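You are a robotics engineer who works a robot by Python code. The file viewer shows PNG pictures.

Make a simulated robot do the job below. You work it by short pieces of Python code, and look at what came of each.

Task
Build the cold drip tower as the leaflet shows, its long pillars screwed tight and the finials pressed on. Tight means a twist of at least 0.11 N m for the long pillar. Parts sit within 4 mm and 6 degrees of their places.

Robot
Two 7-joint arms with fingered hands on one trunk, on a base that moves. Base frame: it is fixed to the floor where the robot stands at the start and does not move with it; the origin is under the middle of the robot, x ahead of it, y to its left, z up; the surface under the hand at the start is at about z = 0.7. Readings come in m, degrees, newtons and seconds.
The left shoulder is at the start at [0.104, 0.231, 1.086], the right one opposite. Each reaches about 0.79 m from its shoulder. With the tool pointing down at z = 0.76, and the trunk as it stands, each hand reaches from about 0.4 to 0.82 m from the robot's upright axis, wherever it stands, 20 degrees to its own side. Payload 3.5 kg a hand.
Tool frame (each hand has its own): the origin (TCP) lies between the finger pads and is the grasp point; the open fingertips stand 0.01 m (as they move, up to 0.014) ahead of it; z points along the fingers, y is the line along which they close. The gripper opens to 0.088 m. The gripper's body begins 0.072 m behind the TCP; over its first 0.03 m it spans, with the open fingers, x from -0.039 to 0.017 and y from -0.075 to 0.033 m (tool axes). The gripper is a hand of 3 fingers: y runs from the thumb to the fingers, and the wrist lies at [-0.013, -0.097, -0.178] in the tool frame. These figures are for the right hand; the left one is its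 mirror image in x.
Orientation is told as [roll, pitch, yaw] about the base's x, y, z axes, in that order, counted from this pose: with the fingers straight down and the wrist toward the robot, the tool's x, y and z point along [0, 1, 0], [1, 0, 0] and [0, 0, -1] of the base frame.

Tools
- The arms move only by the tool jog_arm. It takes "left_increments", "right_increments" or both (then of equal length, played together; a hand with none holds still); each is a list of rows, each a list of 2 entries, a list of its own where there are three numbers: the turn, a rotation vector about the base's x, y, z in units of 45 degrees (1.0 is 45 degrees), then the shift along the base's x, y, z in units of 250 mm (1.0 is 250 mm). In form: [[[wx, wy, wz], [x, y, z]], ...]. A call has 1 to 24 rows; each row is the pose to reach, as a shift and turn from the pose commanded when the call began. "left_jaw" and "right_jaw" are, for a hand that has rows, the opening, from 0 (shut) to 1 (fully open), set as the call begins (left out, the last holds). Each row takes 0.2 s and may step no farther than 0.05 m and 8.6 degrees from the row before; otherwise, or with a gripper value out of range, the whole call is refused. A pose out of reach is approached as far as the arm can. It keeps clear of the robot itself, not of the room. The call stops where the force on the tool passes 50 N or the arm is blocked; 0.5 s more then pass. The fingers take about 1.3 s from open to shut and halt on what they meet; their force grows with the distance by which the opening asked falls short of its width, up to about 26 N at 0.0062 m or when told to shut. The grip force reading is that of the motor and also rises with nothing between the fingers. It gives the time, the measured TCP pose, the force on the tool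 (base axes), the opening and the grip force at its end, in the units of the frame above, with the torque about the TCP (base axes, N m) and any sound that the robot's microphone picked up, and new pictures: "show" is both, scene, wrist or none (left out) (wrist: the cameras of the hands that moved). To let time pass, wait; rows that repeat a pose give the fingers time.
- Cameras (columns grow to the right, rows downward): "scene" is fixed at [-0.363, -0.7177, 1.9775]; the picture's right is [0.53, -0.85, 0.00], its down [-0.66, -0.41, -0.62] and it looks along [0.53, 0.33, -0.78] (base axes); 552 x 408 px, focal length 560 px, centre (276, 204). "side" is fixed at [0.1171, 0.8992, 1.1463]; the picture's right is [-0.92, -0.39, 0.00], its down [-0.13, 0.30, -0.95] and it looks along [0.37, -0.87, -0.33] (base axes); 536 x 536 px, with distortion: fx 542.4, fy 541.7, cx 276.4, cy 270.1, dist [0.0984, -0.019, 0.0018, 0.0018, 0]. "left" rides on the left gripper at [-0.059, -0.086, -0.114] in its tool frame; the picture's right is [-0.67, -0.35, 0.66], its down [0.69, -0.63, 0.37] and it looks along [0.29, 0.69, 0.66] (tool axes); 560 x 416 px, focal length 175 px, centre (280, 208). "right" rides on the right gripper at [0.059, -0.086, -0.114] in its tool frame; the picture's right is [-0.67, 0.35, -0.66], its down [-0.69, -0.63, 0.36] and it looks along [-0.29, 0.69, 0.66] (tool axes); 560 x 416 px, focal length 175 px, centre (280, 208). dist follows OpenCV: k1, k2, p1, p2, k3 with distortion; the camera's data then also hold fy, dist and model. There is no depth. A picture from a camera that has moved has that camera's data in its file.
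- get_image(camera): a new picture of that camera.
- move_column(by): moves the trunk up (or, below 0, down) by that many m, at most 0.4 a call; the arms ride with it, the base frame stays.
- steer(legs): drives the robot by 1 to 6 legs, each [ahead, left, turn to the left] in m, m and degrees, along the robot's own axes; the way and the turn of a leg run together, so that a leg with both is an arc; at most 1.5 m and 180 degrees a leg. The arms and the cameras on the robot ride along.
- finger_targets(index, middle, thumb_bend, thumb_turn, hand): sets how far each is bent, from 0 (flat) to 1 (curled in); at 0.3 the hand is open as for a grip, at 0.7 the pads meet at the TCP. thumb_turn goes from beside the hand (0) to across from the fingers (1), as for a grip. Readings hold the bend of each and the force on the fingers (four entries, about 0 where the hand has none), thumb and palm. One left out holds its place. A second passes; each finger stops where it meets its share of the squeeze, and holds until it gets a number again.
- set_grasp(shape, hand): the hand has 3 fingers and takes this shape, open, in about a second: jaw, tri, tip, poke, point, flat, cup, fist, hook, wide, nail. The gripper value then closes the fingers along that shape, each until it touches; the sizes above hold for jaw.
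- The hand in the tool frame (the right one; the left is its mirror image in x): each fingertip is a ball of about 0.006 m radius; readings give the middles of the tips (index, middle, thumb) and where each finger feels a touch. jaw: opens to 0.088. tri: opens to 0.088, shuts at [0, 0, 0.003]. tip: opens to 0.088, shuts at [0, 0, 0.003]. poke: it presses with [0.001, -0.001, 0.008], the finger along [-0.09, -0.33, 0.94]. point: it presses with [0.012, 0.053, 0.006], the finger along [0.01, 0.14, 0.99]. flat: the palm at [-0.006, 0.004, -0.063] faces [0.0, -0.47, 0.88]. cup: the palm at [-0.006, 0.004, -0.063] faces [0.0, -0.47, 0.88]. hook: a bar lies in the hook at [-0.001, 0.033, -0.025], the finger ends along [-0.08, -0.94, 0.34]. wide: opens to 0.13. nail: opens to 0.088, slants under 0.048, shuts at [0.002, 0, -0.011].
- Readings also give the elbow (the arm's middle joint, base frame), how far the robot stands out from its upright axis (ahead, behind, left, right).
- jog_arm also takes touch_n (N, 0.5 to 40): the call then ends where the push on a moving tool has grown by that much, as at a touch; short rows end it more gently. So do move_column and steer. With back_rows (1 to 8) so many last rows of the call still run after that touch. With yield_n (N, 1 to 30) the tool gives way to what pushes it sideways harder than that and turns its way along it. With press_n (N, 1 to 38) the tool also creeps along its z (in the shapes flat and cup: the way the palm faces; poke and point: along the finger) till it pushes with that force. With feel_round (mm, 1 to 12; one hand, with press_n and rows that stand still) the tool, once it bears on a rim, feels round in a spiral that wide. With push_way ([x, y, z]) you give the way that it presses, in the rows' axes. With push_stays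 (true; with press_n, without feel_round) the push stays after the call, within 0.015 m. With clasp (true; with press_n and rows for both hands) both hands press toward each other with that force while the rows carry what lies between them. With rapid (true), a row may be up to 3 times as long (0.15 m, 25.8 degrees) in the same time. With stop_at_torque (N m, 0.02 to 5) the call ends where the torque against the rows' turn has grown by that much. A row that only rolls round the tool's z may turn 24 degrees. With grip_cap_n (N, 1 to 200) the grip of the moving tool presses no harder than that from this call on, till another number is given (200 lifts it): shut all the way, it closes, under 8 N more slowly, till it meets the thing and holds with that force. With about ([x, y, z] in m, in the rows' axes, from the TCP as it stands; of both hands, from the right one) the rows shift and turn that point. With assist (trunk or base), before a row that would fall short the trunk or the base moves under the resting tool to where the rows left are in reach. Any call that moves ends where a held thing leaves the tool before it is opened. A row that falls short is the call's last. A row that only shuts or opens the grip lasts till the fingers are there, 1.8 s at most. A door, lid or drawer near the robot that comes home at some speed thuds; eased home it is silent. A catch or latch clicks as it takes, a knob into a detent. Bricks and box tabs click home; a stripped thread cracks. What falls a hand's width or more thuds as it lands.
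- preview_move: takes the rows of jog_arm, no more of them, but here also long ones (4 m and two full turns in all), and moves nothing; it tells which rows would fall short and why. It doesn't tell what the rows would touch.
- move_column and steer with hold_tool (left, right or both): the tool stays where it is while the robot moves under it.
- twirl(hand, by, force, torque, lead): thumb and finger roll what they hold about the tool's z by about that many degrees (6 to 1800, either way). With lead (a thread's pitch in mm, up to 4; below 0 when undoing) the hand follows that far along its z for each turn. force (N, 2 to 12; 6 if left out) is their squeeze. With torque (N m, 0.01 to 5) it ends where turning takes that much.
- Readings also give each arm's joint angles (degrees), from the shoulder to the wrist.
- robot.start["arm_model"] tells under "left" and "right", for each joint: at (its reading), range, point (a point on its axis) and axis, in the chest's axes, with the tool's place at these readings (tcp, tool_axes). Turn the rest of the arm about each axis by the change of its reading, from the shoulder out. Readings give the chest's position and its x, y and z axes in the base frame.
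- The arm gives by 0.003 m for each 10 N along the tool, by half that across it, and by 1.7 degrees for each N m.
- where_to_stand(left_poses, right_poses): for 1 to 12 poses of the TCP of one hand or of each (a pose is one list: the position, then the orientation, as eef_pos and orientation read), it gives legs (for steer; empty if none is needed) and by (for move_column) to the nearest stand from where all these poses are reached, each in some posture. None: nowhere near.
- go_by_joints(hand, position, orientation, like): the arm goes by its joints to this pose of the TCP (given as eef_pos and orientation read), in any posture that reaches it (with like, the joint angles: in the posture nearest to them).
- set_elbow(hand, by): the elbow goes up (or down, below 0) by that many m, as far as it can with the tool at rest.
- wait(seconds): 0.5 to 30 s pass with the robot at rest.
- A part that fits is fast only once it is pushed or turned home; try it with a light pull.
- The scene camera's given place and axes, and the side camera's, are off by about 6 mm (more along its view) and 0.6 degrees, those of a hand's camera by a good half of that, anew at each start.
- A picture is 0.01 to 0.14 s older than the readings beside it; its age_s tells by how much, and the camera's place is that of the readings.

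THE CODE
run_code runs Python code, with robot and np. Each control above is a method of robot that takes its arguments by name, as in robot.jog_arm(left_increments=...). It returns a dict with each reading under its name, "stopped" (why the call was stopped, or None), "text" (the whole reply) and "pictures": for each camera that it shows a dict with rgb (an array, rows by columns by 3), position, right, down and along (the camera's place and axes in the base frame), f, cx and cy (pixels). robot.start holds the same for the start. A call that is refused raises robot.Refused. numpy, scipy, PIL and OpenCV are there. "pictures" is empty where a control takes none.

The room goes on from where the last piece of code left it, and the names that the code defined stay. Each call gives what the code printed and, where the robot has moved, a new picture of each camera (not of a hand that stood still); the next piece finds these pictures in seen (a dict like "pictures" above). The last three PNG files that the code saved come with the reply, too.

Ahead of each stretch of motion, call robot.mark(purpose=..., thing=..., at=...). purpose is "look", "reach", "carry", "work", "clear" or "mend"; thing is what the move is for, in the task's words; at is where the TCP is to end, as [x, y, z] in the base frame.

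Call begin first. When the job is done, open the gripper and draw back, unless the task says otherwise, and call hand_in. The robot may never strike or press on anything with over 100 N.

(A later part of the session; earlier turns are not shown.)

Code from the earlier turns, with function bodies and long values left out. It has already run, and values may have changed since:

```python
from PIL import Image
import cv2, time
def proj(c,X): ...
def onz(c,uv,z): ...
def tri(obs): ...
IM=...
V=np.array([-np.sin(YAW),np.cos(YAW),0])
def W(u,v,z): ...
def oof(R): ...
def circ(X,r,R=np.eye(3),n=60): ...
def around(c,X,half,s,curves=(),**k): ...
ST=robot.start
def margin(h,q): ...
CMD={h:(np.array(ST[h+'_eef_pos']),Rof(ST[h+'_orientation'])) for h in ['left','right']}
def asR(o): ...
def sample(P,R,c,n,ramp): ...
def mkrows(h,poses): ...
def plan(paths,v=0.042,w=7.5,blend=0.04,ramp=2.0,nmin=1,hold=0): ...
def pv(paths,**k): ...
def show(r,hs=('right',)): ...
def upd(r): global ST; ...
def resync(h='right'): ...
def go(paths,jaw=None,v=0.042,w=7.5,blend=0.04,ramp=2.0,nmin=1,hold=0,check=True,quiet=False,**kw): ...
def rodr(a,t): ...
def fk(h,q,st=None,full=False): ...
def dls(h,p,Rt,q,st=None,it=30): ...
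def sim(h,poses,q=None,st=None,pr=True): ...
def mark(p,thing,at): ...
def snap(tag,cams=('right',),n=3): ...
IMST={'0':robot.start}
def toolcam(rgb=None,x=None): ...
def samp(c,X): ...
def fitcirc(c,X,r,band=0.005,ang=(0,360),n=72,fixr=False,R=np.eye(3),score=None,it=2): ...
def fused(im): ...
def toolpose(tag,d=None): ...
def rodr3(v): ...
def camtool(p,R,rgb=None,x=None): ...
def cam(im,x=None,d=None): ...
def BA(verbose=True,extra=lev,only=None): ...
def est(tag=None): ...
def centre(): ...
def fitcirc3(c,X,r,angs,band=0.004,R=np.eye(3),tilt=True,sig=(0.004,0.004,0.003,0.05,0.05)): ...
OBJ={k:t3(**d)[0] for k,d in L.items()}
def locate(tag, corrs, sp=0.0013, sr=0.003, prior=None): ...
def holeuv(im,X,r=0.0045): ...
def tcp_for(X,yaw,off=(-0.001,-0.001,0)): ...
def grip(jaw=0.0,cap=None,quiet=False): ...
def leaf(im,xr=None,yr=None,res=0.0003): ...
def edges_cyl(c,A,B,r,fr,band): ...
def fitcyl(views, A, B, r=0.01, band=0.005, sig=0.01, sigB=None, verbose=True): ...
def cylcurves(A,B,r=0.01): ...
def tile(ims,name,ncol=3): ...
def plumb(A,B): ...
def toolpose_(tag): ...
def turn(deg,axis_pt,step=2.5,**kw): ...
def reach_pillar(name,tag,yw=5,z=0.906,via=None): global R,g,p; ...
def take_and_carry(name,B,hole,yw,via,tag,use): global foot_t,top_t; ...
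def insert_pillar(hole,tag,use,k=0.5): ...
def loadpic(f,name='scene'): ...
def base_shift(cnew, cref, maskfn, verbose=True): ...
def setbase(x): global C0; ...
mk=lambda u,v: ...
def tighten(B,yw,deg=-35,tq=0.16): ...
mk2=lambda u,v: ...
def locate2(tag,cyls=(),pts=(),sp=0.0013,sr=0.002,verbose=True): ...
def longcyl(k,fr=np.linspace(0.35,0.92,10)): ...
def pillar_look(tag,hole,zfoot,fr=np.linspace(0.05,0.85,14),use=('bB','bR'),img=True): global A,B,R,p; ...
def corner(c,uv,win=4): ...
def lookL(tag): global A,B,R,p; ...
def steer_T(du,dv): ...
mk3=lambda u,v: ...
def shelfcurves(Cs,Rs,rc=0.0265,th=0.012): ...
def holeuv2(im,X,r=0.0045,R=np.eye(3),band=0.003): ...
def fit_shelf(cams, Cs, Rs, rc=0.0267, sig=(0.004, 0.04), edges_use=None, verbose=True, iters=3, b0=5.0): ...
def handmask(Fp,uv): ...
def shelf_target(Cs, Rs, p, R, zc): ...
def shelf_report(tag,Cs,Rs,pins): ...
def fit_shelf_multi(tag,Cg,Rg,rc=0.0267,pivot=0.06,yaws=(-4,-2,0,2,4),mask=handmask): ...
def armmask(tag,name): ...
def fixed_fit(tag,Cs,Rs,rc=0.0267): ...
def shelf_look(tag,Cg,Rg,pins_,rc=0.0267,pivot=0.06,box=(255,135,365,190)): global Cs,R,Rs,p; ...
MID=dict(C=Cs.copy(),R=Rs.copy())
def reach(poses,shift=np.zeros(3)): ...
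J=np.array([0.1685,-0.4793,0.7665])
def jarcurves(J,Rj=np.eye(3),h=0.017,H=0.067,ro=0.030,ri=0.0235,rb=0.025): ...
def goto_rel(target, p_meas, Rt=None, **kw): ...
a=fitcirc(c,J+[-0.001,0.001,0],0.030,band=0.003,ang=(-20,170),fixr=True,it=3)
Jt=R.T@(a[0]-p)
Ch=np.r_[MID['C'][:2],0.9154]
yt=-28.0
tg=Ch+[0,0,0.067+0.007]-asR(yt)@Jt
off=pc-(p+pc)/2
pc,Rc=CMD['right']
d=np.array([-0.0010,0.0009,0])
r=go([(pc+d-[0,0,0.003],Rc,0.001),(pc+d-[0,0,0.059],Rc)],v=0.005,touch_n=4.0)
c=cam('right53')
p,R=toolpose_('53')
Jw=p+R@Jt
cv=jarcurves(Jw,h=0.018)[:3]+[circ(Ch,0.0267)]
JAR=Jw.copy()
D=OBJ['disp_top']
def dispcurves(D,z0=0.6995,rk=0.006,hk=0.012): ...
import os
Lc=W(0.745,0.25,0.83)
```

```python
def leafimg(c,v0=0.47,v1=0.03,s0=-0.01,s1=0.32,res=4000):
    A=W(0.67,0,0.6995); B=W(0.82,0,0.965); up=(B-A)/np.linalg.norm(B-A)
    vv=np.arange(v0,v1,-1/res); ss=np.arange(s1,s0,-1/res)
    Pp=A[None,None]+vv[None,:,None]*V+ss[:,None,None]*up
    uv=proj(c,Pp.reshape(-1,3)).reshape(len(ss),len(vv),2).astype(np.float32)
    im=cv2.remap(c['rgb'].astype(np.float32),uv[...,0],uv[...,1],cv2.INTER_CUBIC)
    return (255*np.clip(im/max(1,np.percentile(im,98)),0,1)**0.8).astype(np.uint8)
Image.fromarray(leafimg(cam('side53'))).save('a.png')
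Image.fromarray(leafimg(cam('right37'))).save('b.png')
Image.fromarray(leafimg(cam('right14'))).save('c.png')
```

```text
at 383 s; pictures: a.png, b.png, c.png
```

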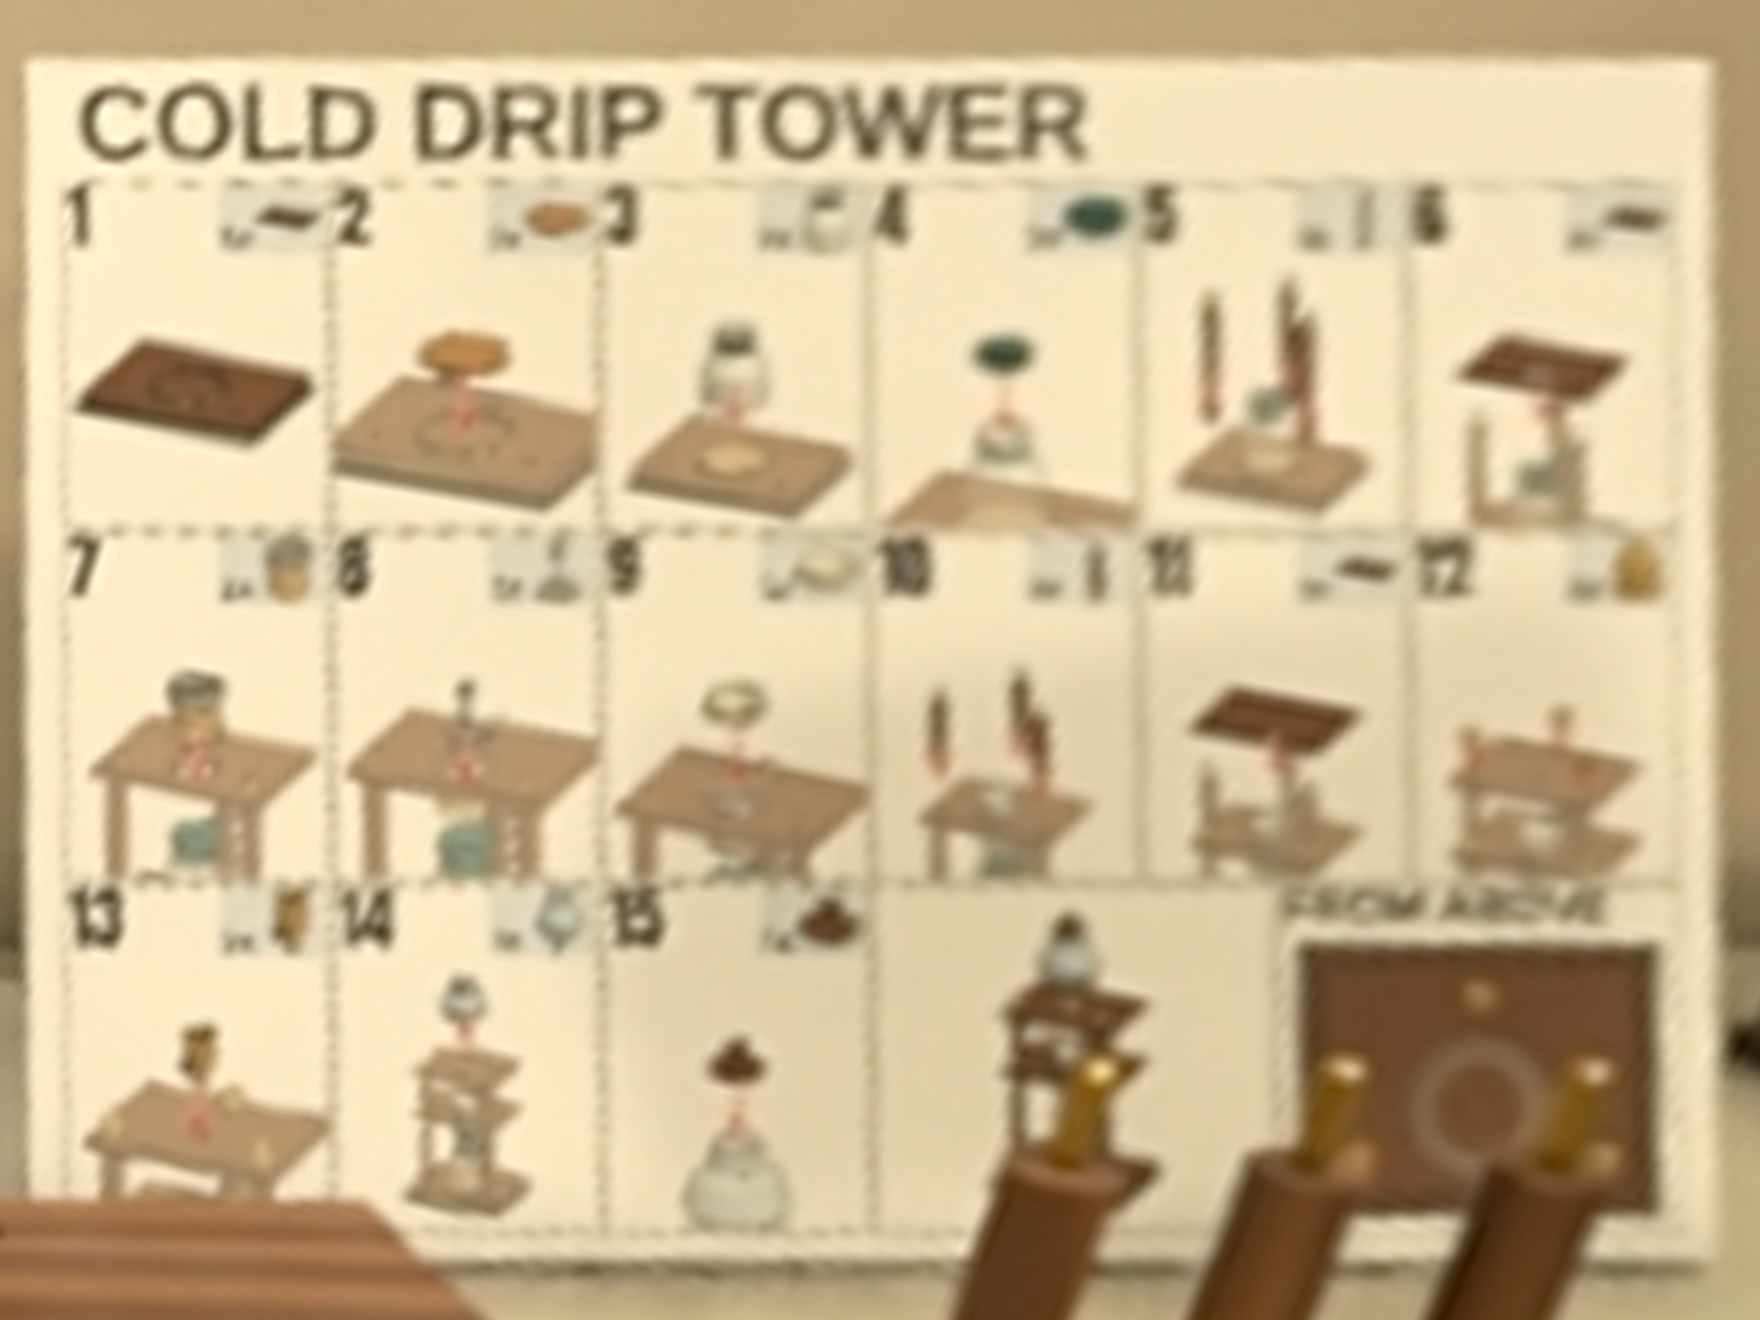

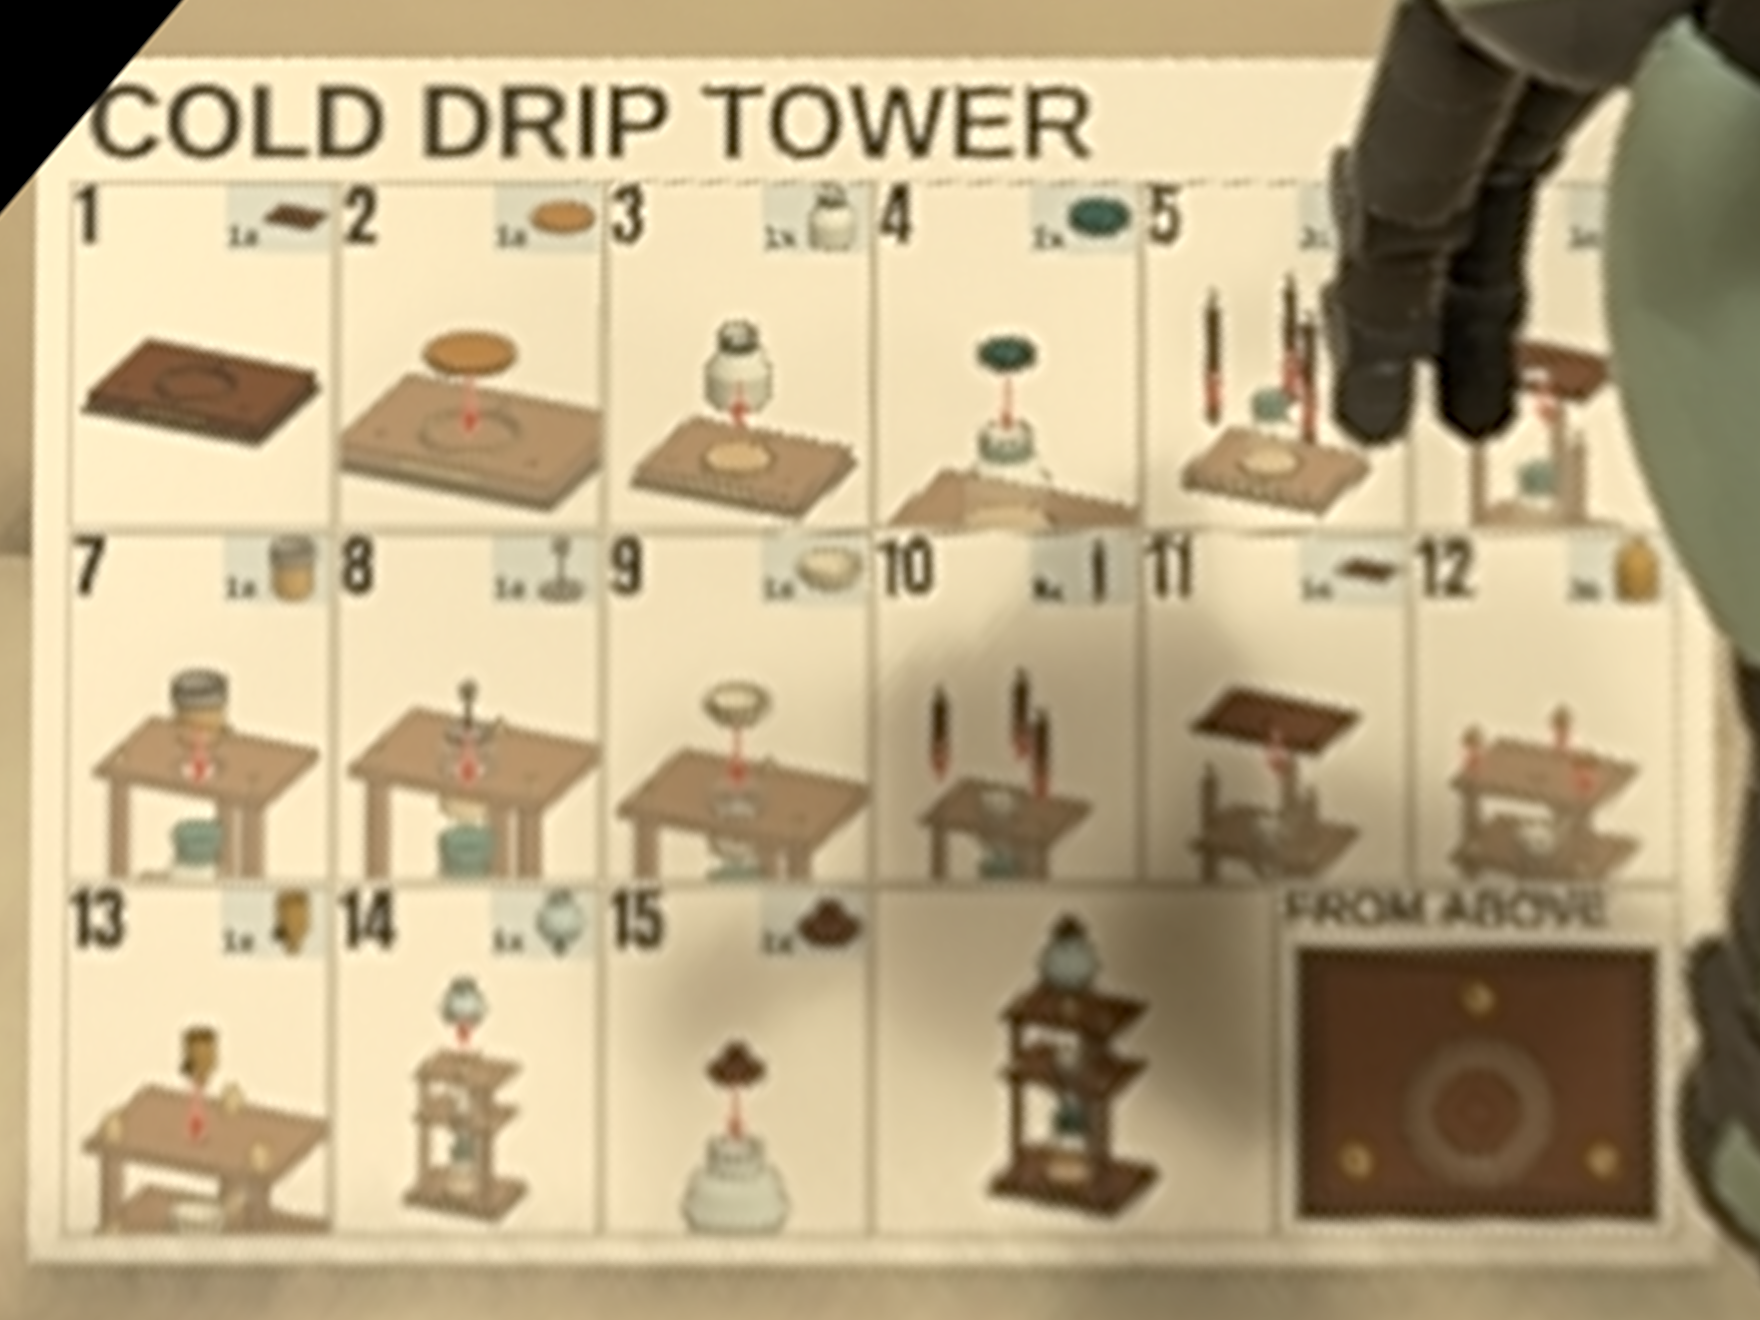

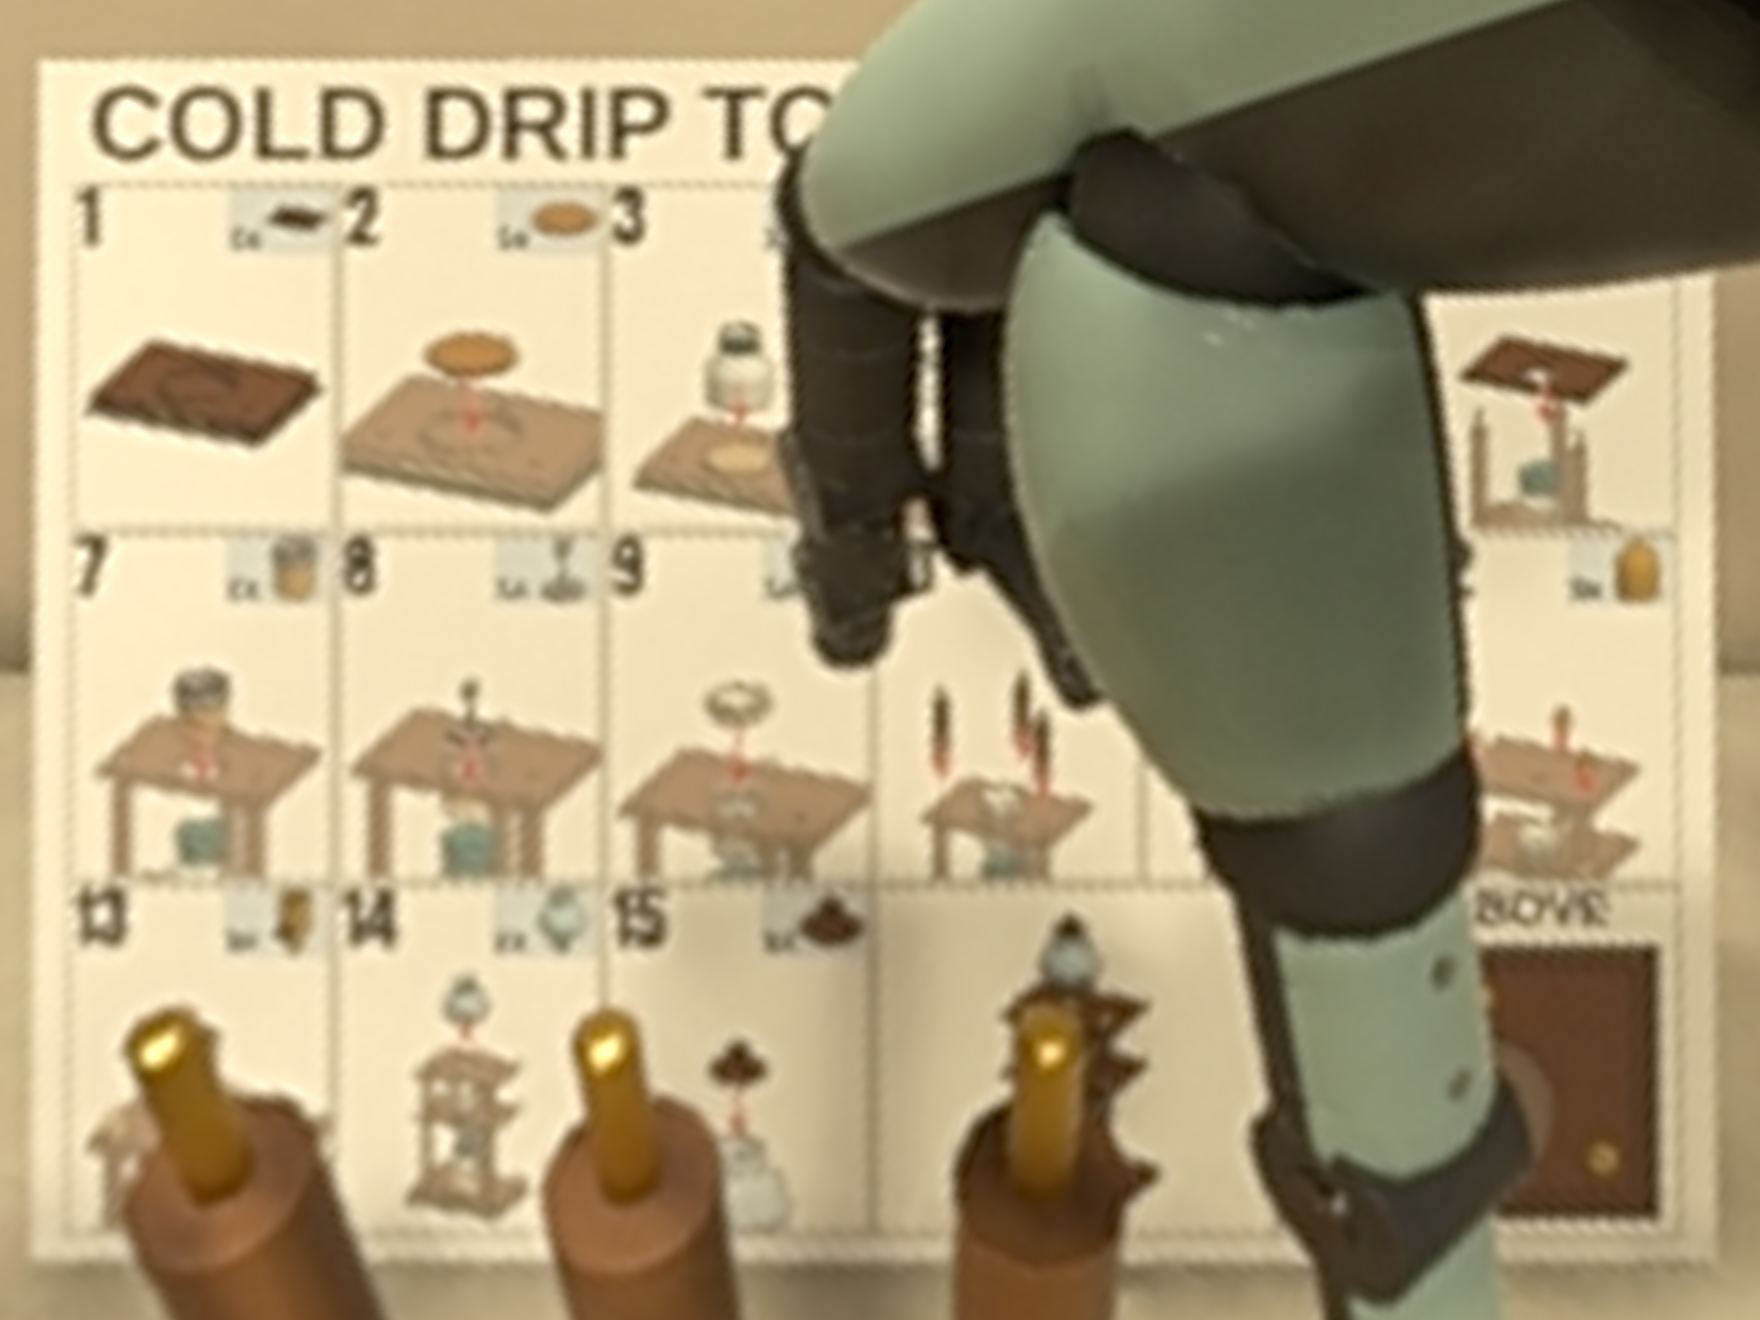

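```python
for t in IMST:
    s=IMST[t]
    print(t,s['right_opening'],s['right_bend'],np.round(s['right_eef_pos'],3),np.round(s['right_orientation']),'side'+t in IM, s['right_fingertips'][1])
```

```text
0 0.0873 [0.3, 0.3, 0.3, 0.97] [ 0.386 -0.408  1.04 ] [0. 0. 0.] True [-0.0095, 0.0501, 0.003]
1 0.0974 [0.29, 0.27, 0.17, 0.97] [ 0.326 -0.247  0.777] [-0. -0. 72.] True [-0.0093, 0.0546, 0.0007]
2 0.0916 [0.29, 0.29, 0.37, 0.98] [ 0.329 -0.252  0.708] [-0. -0. 72.] False [-0.0097, 0.0515, 0.002]
3 0.0791 [0.37, 0.38, 0.32, 0.98] [ 0.581 -0.441  0.757] [ 0.  0. 25.] True [-0.0089, 0.042, 0.0031]
4 0.072 [0.41, 0.41, 0.36, 0.99] [ 0.583 -0.44   0.752] [ 0.  0. 25.] False [-0.0094, 0.0369, 0.0034]
5 0.0941 [0.29, 0.28, 0.38, 0.98] [ 0.58  -0.442  0.75 ] [ 0.  0. 25.] True [-0.0101, 0.053, 0.0011]
6 0.0769 [0.36, 0.36, 0.33, 0.98] [ 0.44  -0.102  0.778] [-0. -0. 30.] True [-0.0093, 0.0426, 0.0034]
7 0.0388 [0.53, 0.55, 0.52, 1.0] [ 0.579 -0.445  0.827] [-0. -0. 20.] True [-0.0095, 0.0222, 0.003]
8 0.0388 [0.53, 0.55, 0.52, 1.0] [ 0.583 -0.446  0.818] [-0. -0. 20.] True [-0.0095, 0.0222, 0.003]
9 0.039 [0.54, 0.55, 0.52, 1.0] [ 0.583 -0.446  0.818] [-0. -0. 20.] True [-0.009, 0.0217, 0.0033]
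10 0.0714 [0.38, 0.37, 0.38, 0.98] [0.478 0.15  0.736] [ 0.  0. 35.] True [-0.009, 0.0419, 0.0029]
11 0.0476 [0.5, 0.5, 0.47, 0.99] [0.48  0.154 0.714] [-0. -0. 35.] True [-0.009, 0.028, 0.0042]
12 0.0446 [0.51, 0.5, 0.49, 1.0] [ 0.584 -0.442  0.856] [-0.  0. 15.] True [-0.0094, 0.0282, 0.0033]
13 0.0449 [0.51, 0.5, 0.49, 0.99] [ 0.579 -0.439  0.839] [-0.  0. 15.] True [-0.0094, 0.0282, 0.0033]
14 0.0863 [0.31, 0.92, 0.3, 0.97] [ 0.62  -0.029  0.948] [0. 0. 5.] True [-0.0078, -0.0024, -0.0377]
15 0.0388 [0.52, 0.93, 0.52, 1.0] [ 0.621 -0.03   0.89 ] [0. 0. 5.] True [-0.0082, -0.0028, -0.0395]
16 0.0162 [0.64, 1.0, 0.61, 1.0] [ 0.621 -0.032  0.925] [0. 0. 5.] True [-0.007, -0.0024, -0.0489]
17 0.0167 [0.64, 1.0, 0.61, 1.0] [ 0.648 -0.472  0.923] [  0.   0. -15.] True [-0.007, -0.0024, -0.0489]
18 0.0167 [0.64, 1.0, 0.61, 1.0] [ 0.647 -0.479  0.922] [  1.  -1. -15.] True [-0.007, -0.0024, -0.0489]
19 0.0164 [0.64, 1.0, 0.61, 1.0] [ 0.645 -0.479  0.903] [  1.  -1. -15.] True [-0.007, -0.0024, -0.0489]
20 0.023 [0.61, 0.96, 0.61, 1.0] [ 0.644 -0.478  0.902] [  1.  -1. -15.] True [-0.0059, -0.0016, -0.0428]
21 0.0447 [0.49, 0.93, 0.5, 1.0] [ 0.633 -0.47   0.897] [  0.  -1. -48.] True [-0.0071, -0.0037, -0.0391]
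22 0.0379 [0.53, 0.92, 0.52, 1.0] [ 0.645 -0.474  0.898] [  0.  -0. -15.] False [-0.0083, -0.0036, -0.039]
23 0.0387 [0.52, 0.93, 0.5, 1.0] [0.641 0.016 0.906] [-0.  0.  4.] True [-0.0079, -0.0027, -0.0387]
24 0.0133 [0.63, 1.0, 0.62, 1.0] [ 0.523 -0.502  0.924] [-0.  0. -0.] True [-0.0069, -0.0016, -0.0484]
25 0.0133 [0.63, 1.0, 0.62, 1.0] [ 0.523 -0.506  0.912] [ 1. -1. -0.] True [-0.0069, -0.0016, -0.0484]
26 0.0129 [0.63, 1.0, 0.62, 1.0] [ 0.52  -0.505  0.912] [ 1. -1. -0.] True [-0.0069, -0.0016, -0.0484]
27 0.0121 [0.62, 1.0, 0.63, 1.0] [ 0.522 -0.508  0.904] [ 1. -1. -0.] True [-0.0069, -0.0016, -0.0484]
28 0.0198 [0.59, 0.96, 0.61, 1.0] [ 0.522 -0.505  0.902] [ 1. -1. -0.] True [-0.0075, -0.0023, -0.0434]
29 0.08 [0.31, 0.33, 0.34, 0.98] [ 0.521 -0.503  0.935] [ 0. -0.  5.] True [-0.0088, 0.0464, 0.0036]
30 0.0398 [0.52, 0.93, 0.52, 1.0] [0.662 0.061 0.904] [0. 0. 5.] True [-0.0062, -0.0029, -0.0393]
31 0.0169 [0.63, 1.0, 0.61, 1.0] [ 0.587 -0.363  0.92 ] [0. 0. 0.] True [-0.0073, -0.0026, -0.0502]
32 0.0169 [0.63, 1.0, 0.61, 1.0] [ 0.586 -0.365  0.916] [ 0. -1. -0.] True [-0.0073, -0.0026, -0.0502]
33 0.0169 [0.63, 1.0, 0.61, 1.0] [ 0.584 -0.363  0.913] [ 0. -1. -0.] True [-0.0073, -0.0026, -0.0502]
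34 0.0169 [0.64, 1.0, 0.61, 1.0] [ 0.585 -0.364  0.902] [ 0. -1. -0.] True [-0.0073, -0.0026, -0.0502]
35 0.0248 [0.57, 0.98, 0.59, 1.0] [ 0.578 -0.362  0.899] [  1.  -2. -26.] True [-0.007, -0.0032, -0.0459]
36 0.0833 [0.31, 0.36, 0.3, 0.97] [ 0.584 -0.358  0.936] [ 0.  0. 15.] True [-0.0092, 0.043, 0.003]
37 0.0709 [0.38, 0.38, 0.38, 0.98] [ 0.638 -0.108  0.993] [ -0.  -0. -20.] True [-0.0087, 0.0413, 0.0043]
38 0.08 [0.34, 0.34, 0.33, 0.98] [0.593 0.285 0.751] [  0.  -0. -24.] True [-0.0085, 0.0463, 0.0037]
39 0.08 [0.34, 0.34, 0.33, 0.98] [0.594 0.284 0.732] [  0.  -0. -24.] False [-0.0085, 0.0463, 0.0037]
40 0.06 [0.45, 0.45, 0.42, 0.99] [0.594 0.281 0.753] [  0.  -0. -24.] True [-0.0094, 0.0328, 0.003]
41 0.0563 [0.46, 0.46, 0.44, 0.99] [ 0.635 -0.467  0.948] [ -1.   1. -23.] True [-0.01, 0.0329, 0.0027]
42 0.0571 [0.46, 0.45, 0.44, 1.0] [ 0.636 -0.47   0.943] [ -0.   1. -21.] True [-0.01, 0.0329, 0.0027]
43 0.057 [0.46, 0.45, 0.44, 0.99] [ 0.636 -0.467  0.941] [ -1.   1. -24.] True [-0.01, 0.0329, 0.0027]
44 0.0564 [0.46, 0.45, 0.44, 0.99] [ 0.634 -0.467  0.936] [ -1.   1. -24.] True [-0.01, 0.0329, 0.0027]
45 0.0564 [0.46, 0.45, 0.44, 0.99] [ 0.634 -0.467  0.936] [ -1.   1. -24.] True [-0.01, 0.0329, 0.0027]
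46 0.0564 [0.46, 0.45, 0.44, 0.99] [ 0.635 -0.468  0.937] [ -1.   1. -22.] True [-0.01, 0.0329, 0.0027]
47 0.0569 [0.45, 0.45, 0.44, 0.99] [ 0.634 -0.467  0.925] [ -1.   1. -22.] True [-0.0093, 0.0338, 0.004]
48 0.0568 [0.45, 0.45, 0.44, 0.99] [ 0.634 -0.467  0.925] [ -1.   1. -22.] True [-0.0093, 0.0338, 0.004]
49 0.0576 [0.46, 0.45, 0.43, 1.0] [ 0.634 -0.466  0.911] [ -3.   1. -22.] True [-0.0101, 0.033, 0.003]
50 0.0797 [0.34, 0.34, 0.33, 0.98] [ 0.169 -0.484  0.796] [  0.   0. -40.] True [-0.0083, 0.0457, 0.0048]
51 0.0526 [0.47, 0.47, 0.45, 0.99] [ 0.169 -0.477  0.76 ] [  0.   0. -40.] False [-0.0095, 0.032, 0.003]
52 0.0524 [0.48, 0.47, 0.45, 1.0] [ 0.581 -0.443  0.983] [  0.   0. -28.] True [-0.009, 0.0309, 0.0031]
53 0.0519 [0.48, 0.47, 0.46, 1.0] [ 0.581 -0.443  0.928] [  0.   0. -28.] True [-0.009, 0.0309, 0.0031]
at 383 s; pictures: none, as the robot has not moved
```

```python
def toolplane(cname,tag,x0=0.0,ys=(-0.05,0.05),zs=(-0.07,0.015),res=6000):
    c=cam(cname+tag); p,R=toolpose_(tag)
    yy=np.arange(ys[0],ys[1],1/res); zz=np.arange(zs[0],zs[1],1/res)
    Pp=p[None,None]+x0*R[:,0]+yy[None,:,None]*R[:,1]+zz[:,None,None]*R[:,2]
    uv=proj(c,Pp.reshape(-1,3)).reshape(len(zz),len(yy),2).astype(np.float32)
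    im=cv2.remap(c['rgb'].astype(np.float32),uv[...,0],uv[...,1],cv2.INTER_CUBIC)
    im=np.ascontiguousarray((255*np.clip(im/200,0,1)**0.7).astype(np.uint8))
    for y in np.arange(-0.05,0.051,0.01):
        for z in np.arange(-0.07,0.016,0.01):
            cv2.circle(im,(int((y-ys[0])*res),int((z-zs[0])*res)),3 if abs(y)<1e-6 or abs(z)<1e-6 else 1,(255,0,0),-1)
    for t in IMST[tag]['right_fingertips']:
        cv2.circle(im,(int((t[1]-ys[0])*res),int((t[2]-zs[0])*res)),int(0.006*res),(0,255,255),1)
    cv2.putText(im,cname+tag,(5,20),0,0.7,(255,255,0),2)
    return im
tile([toolplane('side','17'),toolplane('side','20'),toolplane('side','53')],'a.png')
tile([toolplane('right','17'),toolplane('right','20'),toolplane('right','53')],'b.png')
```

```text
at 383 s; pictures: a.png, b.png
```

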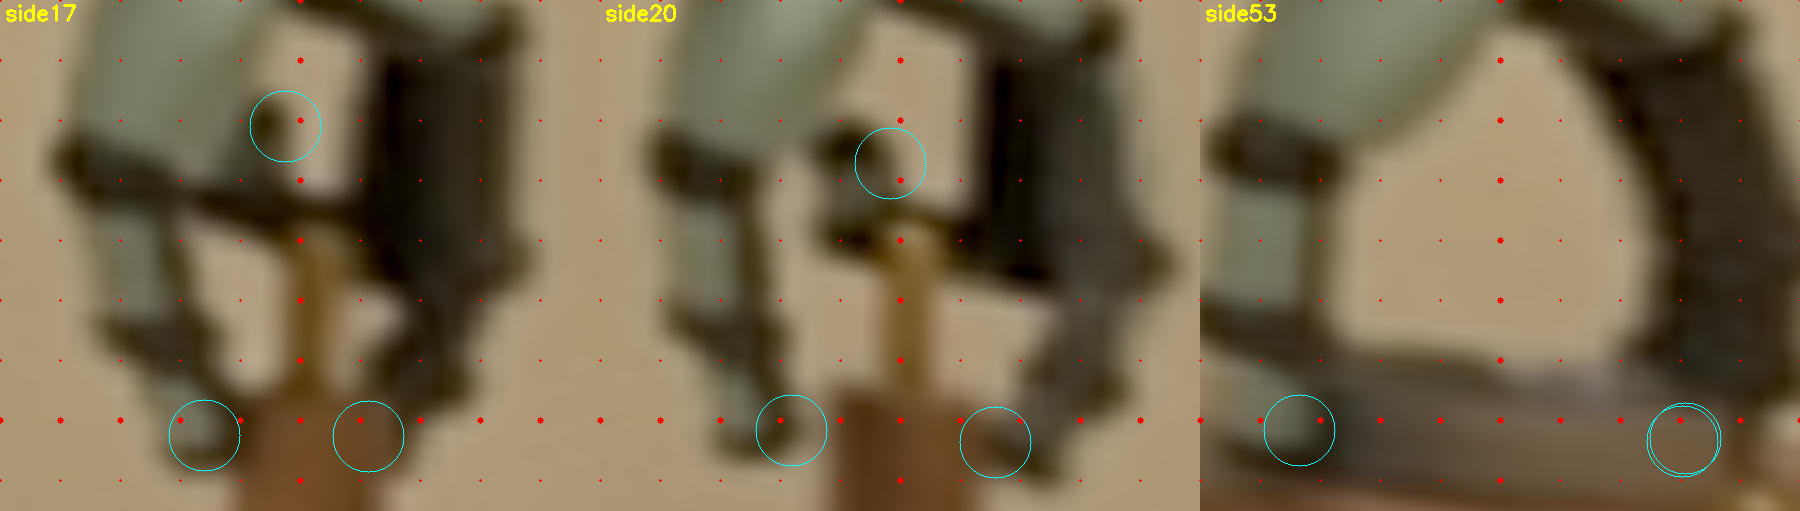

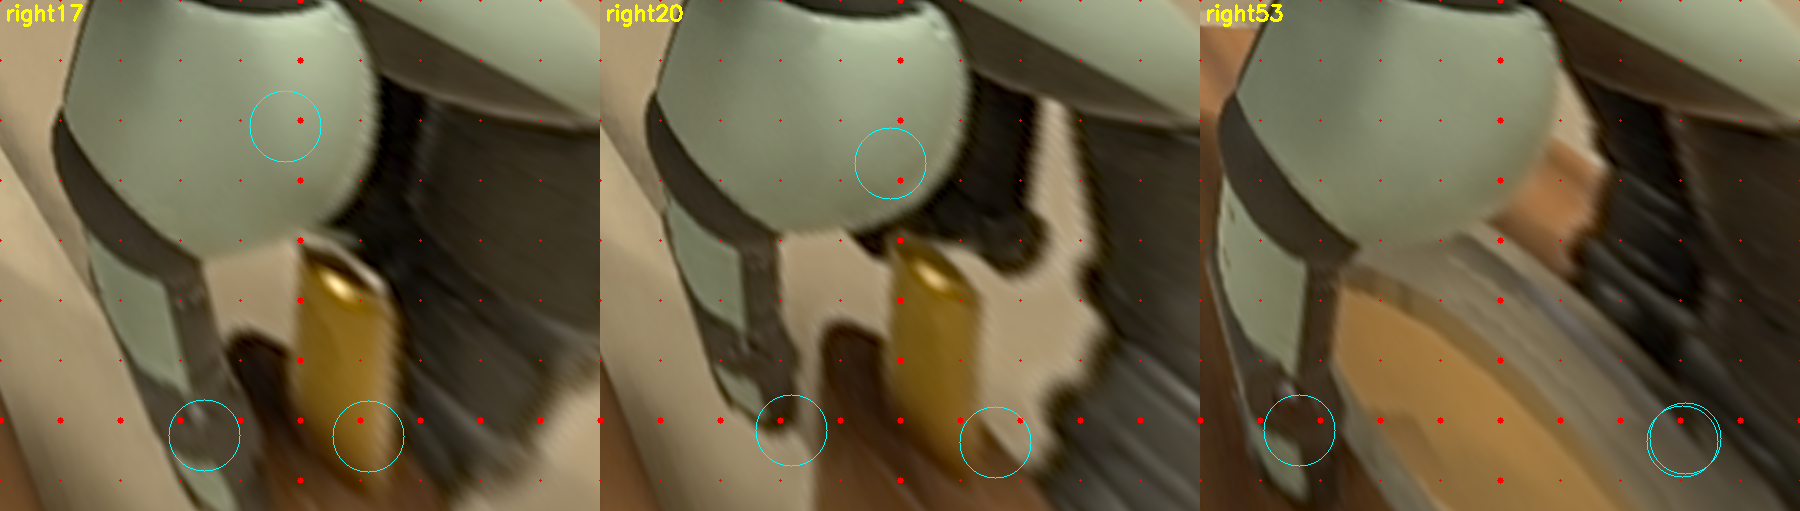

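```python
c0,c1,cs=cam('right50'),cam('right51'),cam('scene49')
top=tri([(c0,(250.3,143.9)),(c1,(269.4,129.6)),(cs,(352.7,290.9))]); print(top)
foot=tri([(c0,(233.7,161.7)),(c1,(249.3,151.2)),(cs,(351.0,300.2))]); print(foot)
print(onz(c0,(233.7,161.7),0.7025),onz(c1,(249.3,151.2),0.7025),onz(cs,(351.0,300.2),0.7025))
```

```text
(array([ 0.3168, -0.5083,  0.7506]), array([-0.317 , -0.0807,  0.304 ,  0.2568,  0.0415, -0.3633]))
(array([ 0.3176, -0.5086,  0.7026]), array([-0.2445,  0.369 ,  0.2194, -0.0656,  0.1293, -0.4711]))
[ 0.3185 -0.5092  0.7025] [ 0.3174 -0.5083  0.7025] [ 0.3163 -0.509   0.7025]
at 383 s; pictures: none, as the robot has not moved
```

```python
D=np.array([0.3174,-0.5085,0.7505])
pc,Rc=CMD['right']
mark('clear','coffee jar',pc+[0,0,0.05])
r=grip(0.78,quiet=True); print(r['right_opening'],r['right_wrist_force'])
yd=-30.0
hov=tcp_for(D+[0,0,0.022],yd,off=(-0.0015,-0.001,0))
mark('reach','disperser',hov-[0,0,0.024])
r=go([(pc+[0,0,0.06],Rc,0.035),(np.r_[0.39,-0.485,0.98],yd,0.08),(hov+[0,0,0.06],yd,0.05),(hov,yd)])
snap('54',('right','side','scene'),3); c=cam('right54'); p,R=toolpose_('54'); print(p,oof(R))
tile([around(c,D-[0,0,0.025],42,11,dispcurves(D,rk=0.007)),around(cam('scene54'),JAR,25,16,[circ(JAR,0.03),circ(JAR,0.024)])],'a.png')
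```

```text
0.0695 [-0.4, 0.1, -0.7]
t 388.2 stopped: None
right pos [0.3183, -0.509, 0.7709] T [ 0.4958 -0.3386  0.7709] ori [0.0, 0.1, -29.8] | cmd [ 0.319  -0.5077  0.7725] [  0.   0. -30.]
  F [0.0, 0.0, 0.1] M [-0.03, -0.04, -0.01] open 0.0696 grip 0.1 ff [0.0, 0.0, 0.1, 0.0, 0.0, 0.0] bend [0.39, 0.39, 0.39, 0.99]
  tips [[0.0046, 0.0391, 0.0039], [-0.0092, 0.0401, 0.0031], [0.0002, -0.0416, 0.002]] q [-24.7, 49.4, 54.4, 82.1, 89.9, -71.4, 2.1] elbow [0.0458, -0.251, 0.9325]
  > right joints allow a turn about the tool's z of: [160.0, -70.0]
[ 0.3189 -0.5085  0.7705] [  0.0492   0.096  -29.7423]
at 388 s; pictures: scene, right, side, a.png
```

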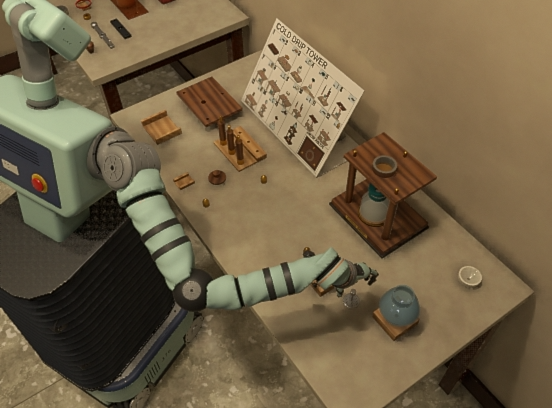

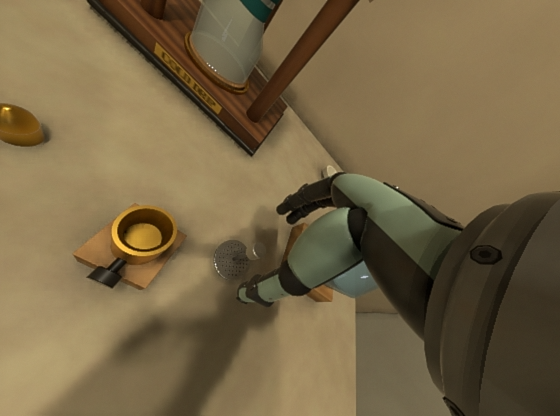

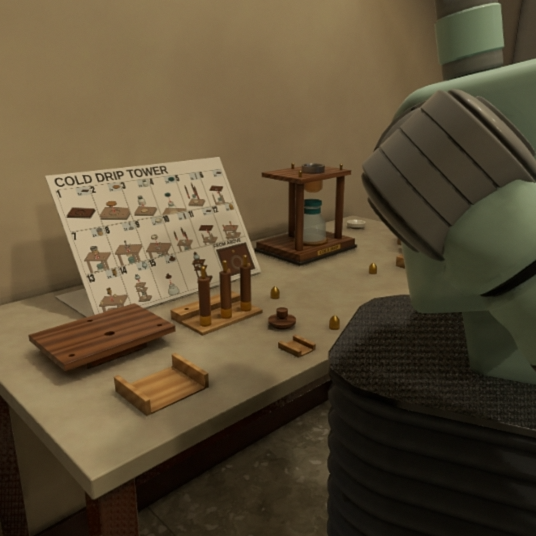

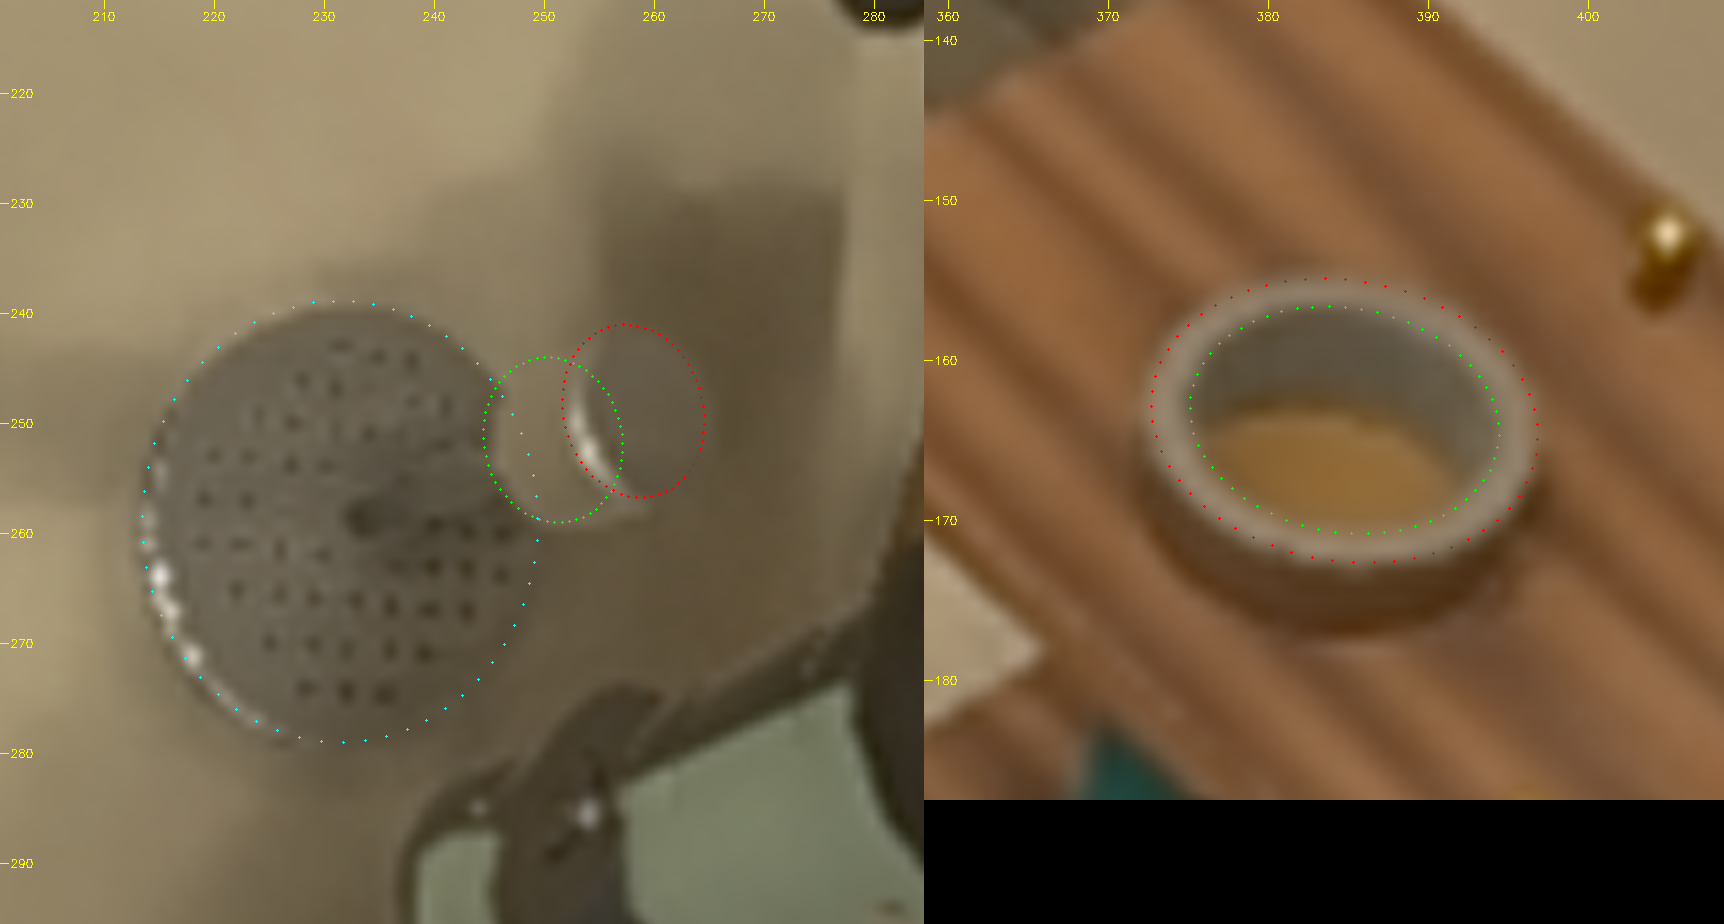

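```python
D=np.array([0.3170,-0.5088,0.7505])
pc,Rc=CMD['right']; pm=(p+np.array(ST['right_eef_pos']))/2; pm=pm*0.7+pc*0.3
tg=tcp_for(D-[0,0,0.0015],yd,off=(-0.0018,-0.0008,0)); d=tg-pm; print(tg,d)
mark('reach','disperser',tg)
r=go([(pc+d,Rc)],jaw=0.3,v=0.007,quiet=True)
print(r['right_eef_pos'],r['right_wrist_force'],r['right_opening'],r['right_fingertips'])
snap('55',('right',),3); c=cam('right55'); p,R=toolpose_('55'); print(p,R.T@(D-p))
tile([around(c,D-[0,0,0.025],42,11,dispcurves(D,rk=0.007))],'a.png')
```

```text
[ 0.3186 -0.5076  0.749 ] [-0.0001  0.0008 -0.0222]
[0.3197, -0.5071, 0.7507] [1.1, -0.9, -0.4] 0.0269 [[0.0039, 0.0158, 0.0031], [-0.0098, 0.018, 0.0033], [0.0006, -0.0173, 0.0017]]
[ 0.3192 -0.5072  0.7506] [-0.0025 -0.0011  0.0001]
at 390 s; pictures: scene, right, side, a.png
```

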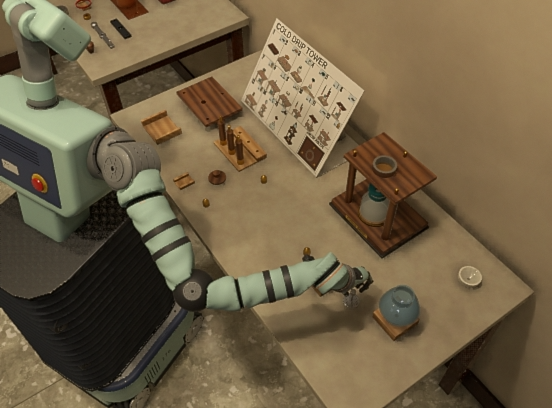

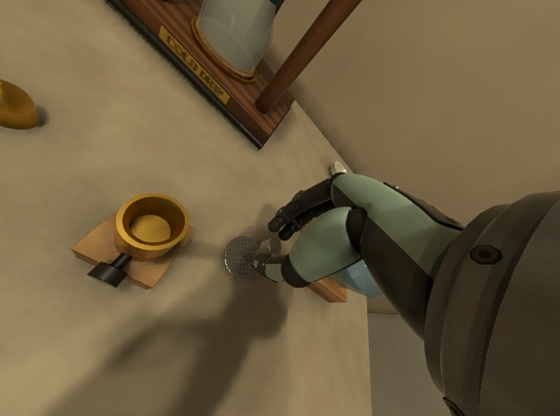

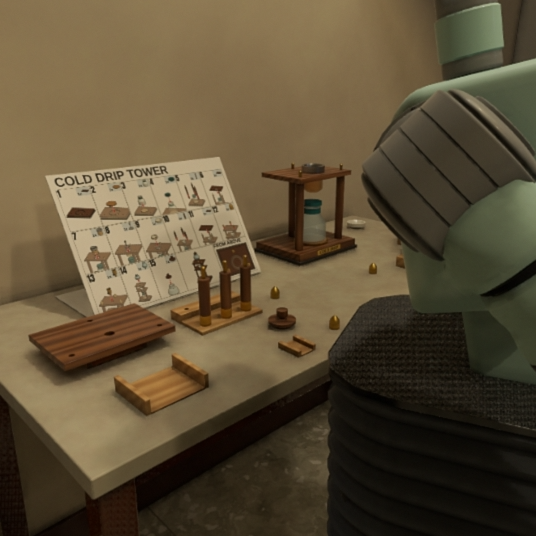

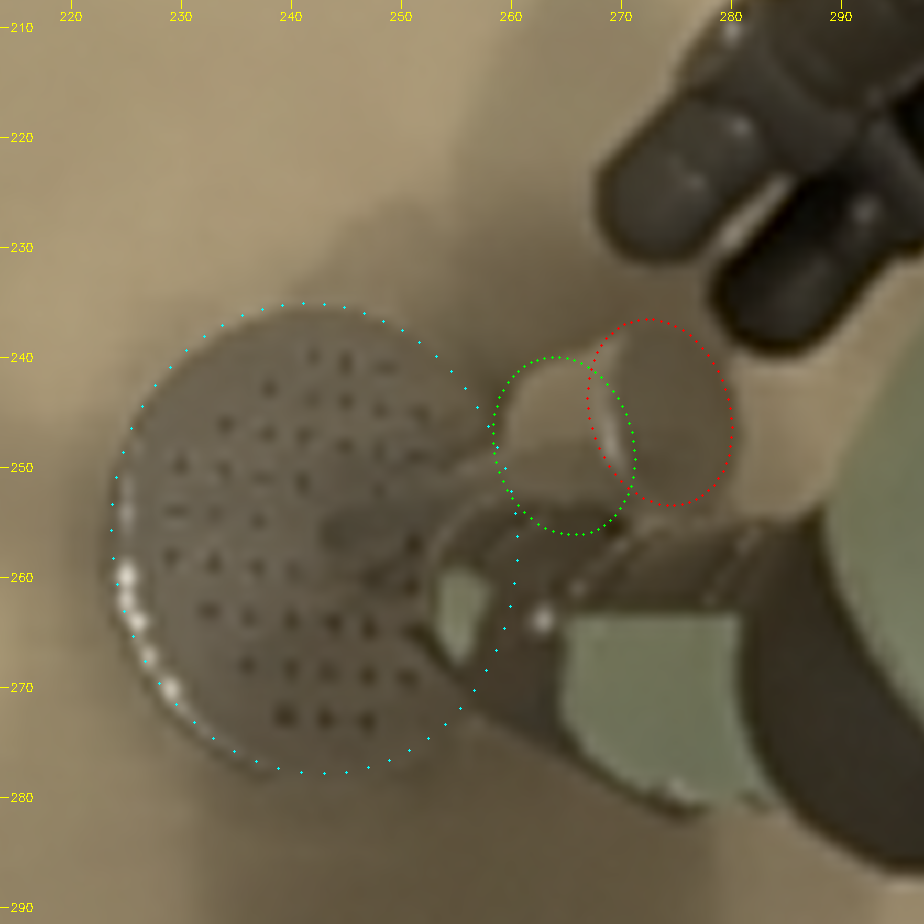

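```python
pc,Rc=CMD['right']
r=go([(pc+[-0.0004,-0.0004,-0.002],Rc)],jaw=0.0,hold=7,grip_cap_n=7)
snap('56',('right',),3); c=cam('right56'); p,R=toolpose_('56'); print(p,R.T@(D-p))
tile([around(c,D-[0,0,0.025],42,11,dispcurves(D,rk=0.007))],'a.png')
```

```text
t 391.6 stopped: None
right pos [0.319, -0.5055, 0.7493] T [ 0.495  -0.3351  0.7493] ori [-0.1, 0.0, -29.8] | cmd [ 0.3185 -0.5073  0.7483] [  0.   0. -30.]
  F [0.0, 1.1, -0.3] M [-0.02, -0.01, -0.02] open 0.0037 grip 5.2 ff [1.9, 3.7, 0.0, 0.0, 4.7, 0.0] bend [0.7, 0.66, 0.67, 1.0]
  tips [[0.0057, 0.0044, 0.0029], [-0.0096, 0.0089, 0.0044], [0.0012, -0.0114, 0.0037]] q [-22.9, 47.8, 52.5, 80.7, 87.9, -69.1, -0.1] elbow [0.048, -0.2453, 0.9238]
  > left_mean force: [-0.1, 0.01, -0.07]
  > right_mean force: [0.11, 0.11, 0.08]
  > right_touch: [[0.0023, 0.0028, 0.0037], [-0.0084, 0.0058, 0.004], [-0.0021, -0.007, 0.0024]]
  > right joints allow a turn about the tool's z of: [160.0, -60.0]
[ 0.3196 -0.5065  0.7489] [-0.0033 -0.0011 -0.0016]
at 392 s; pictures: scene, right, side, a.png
```

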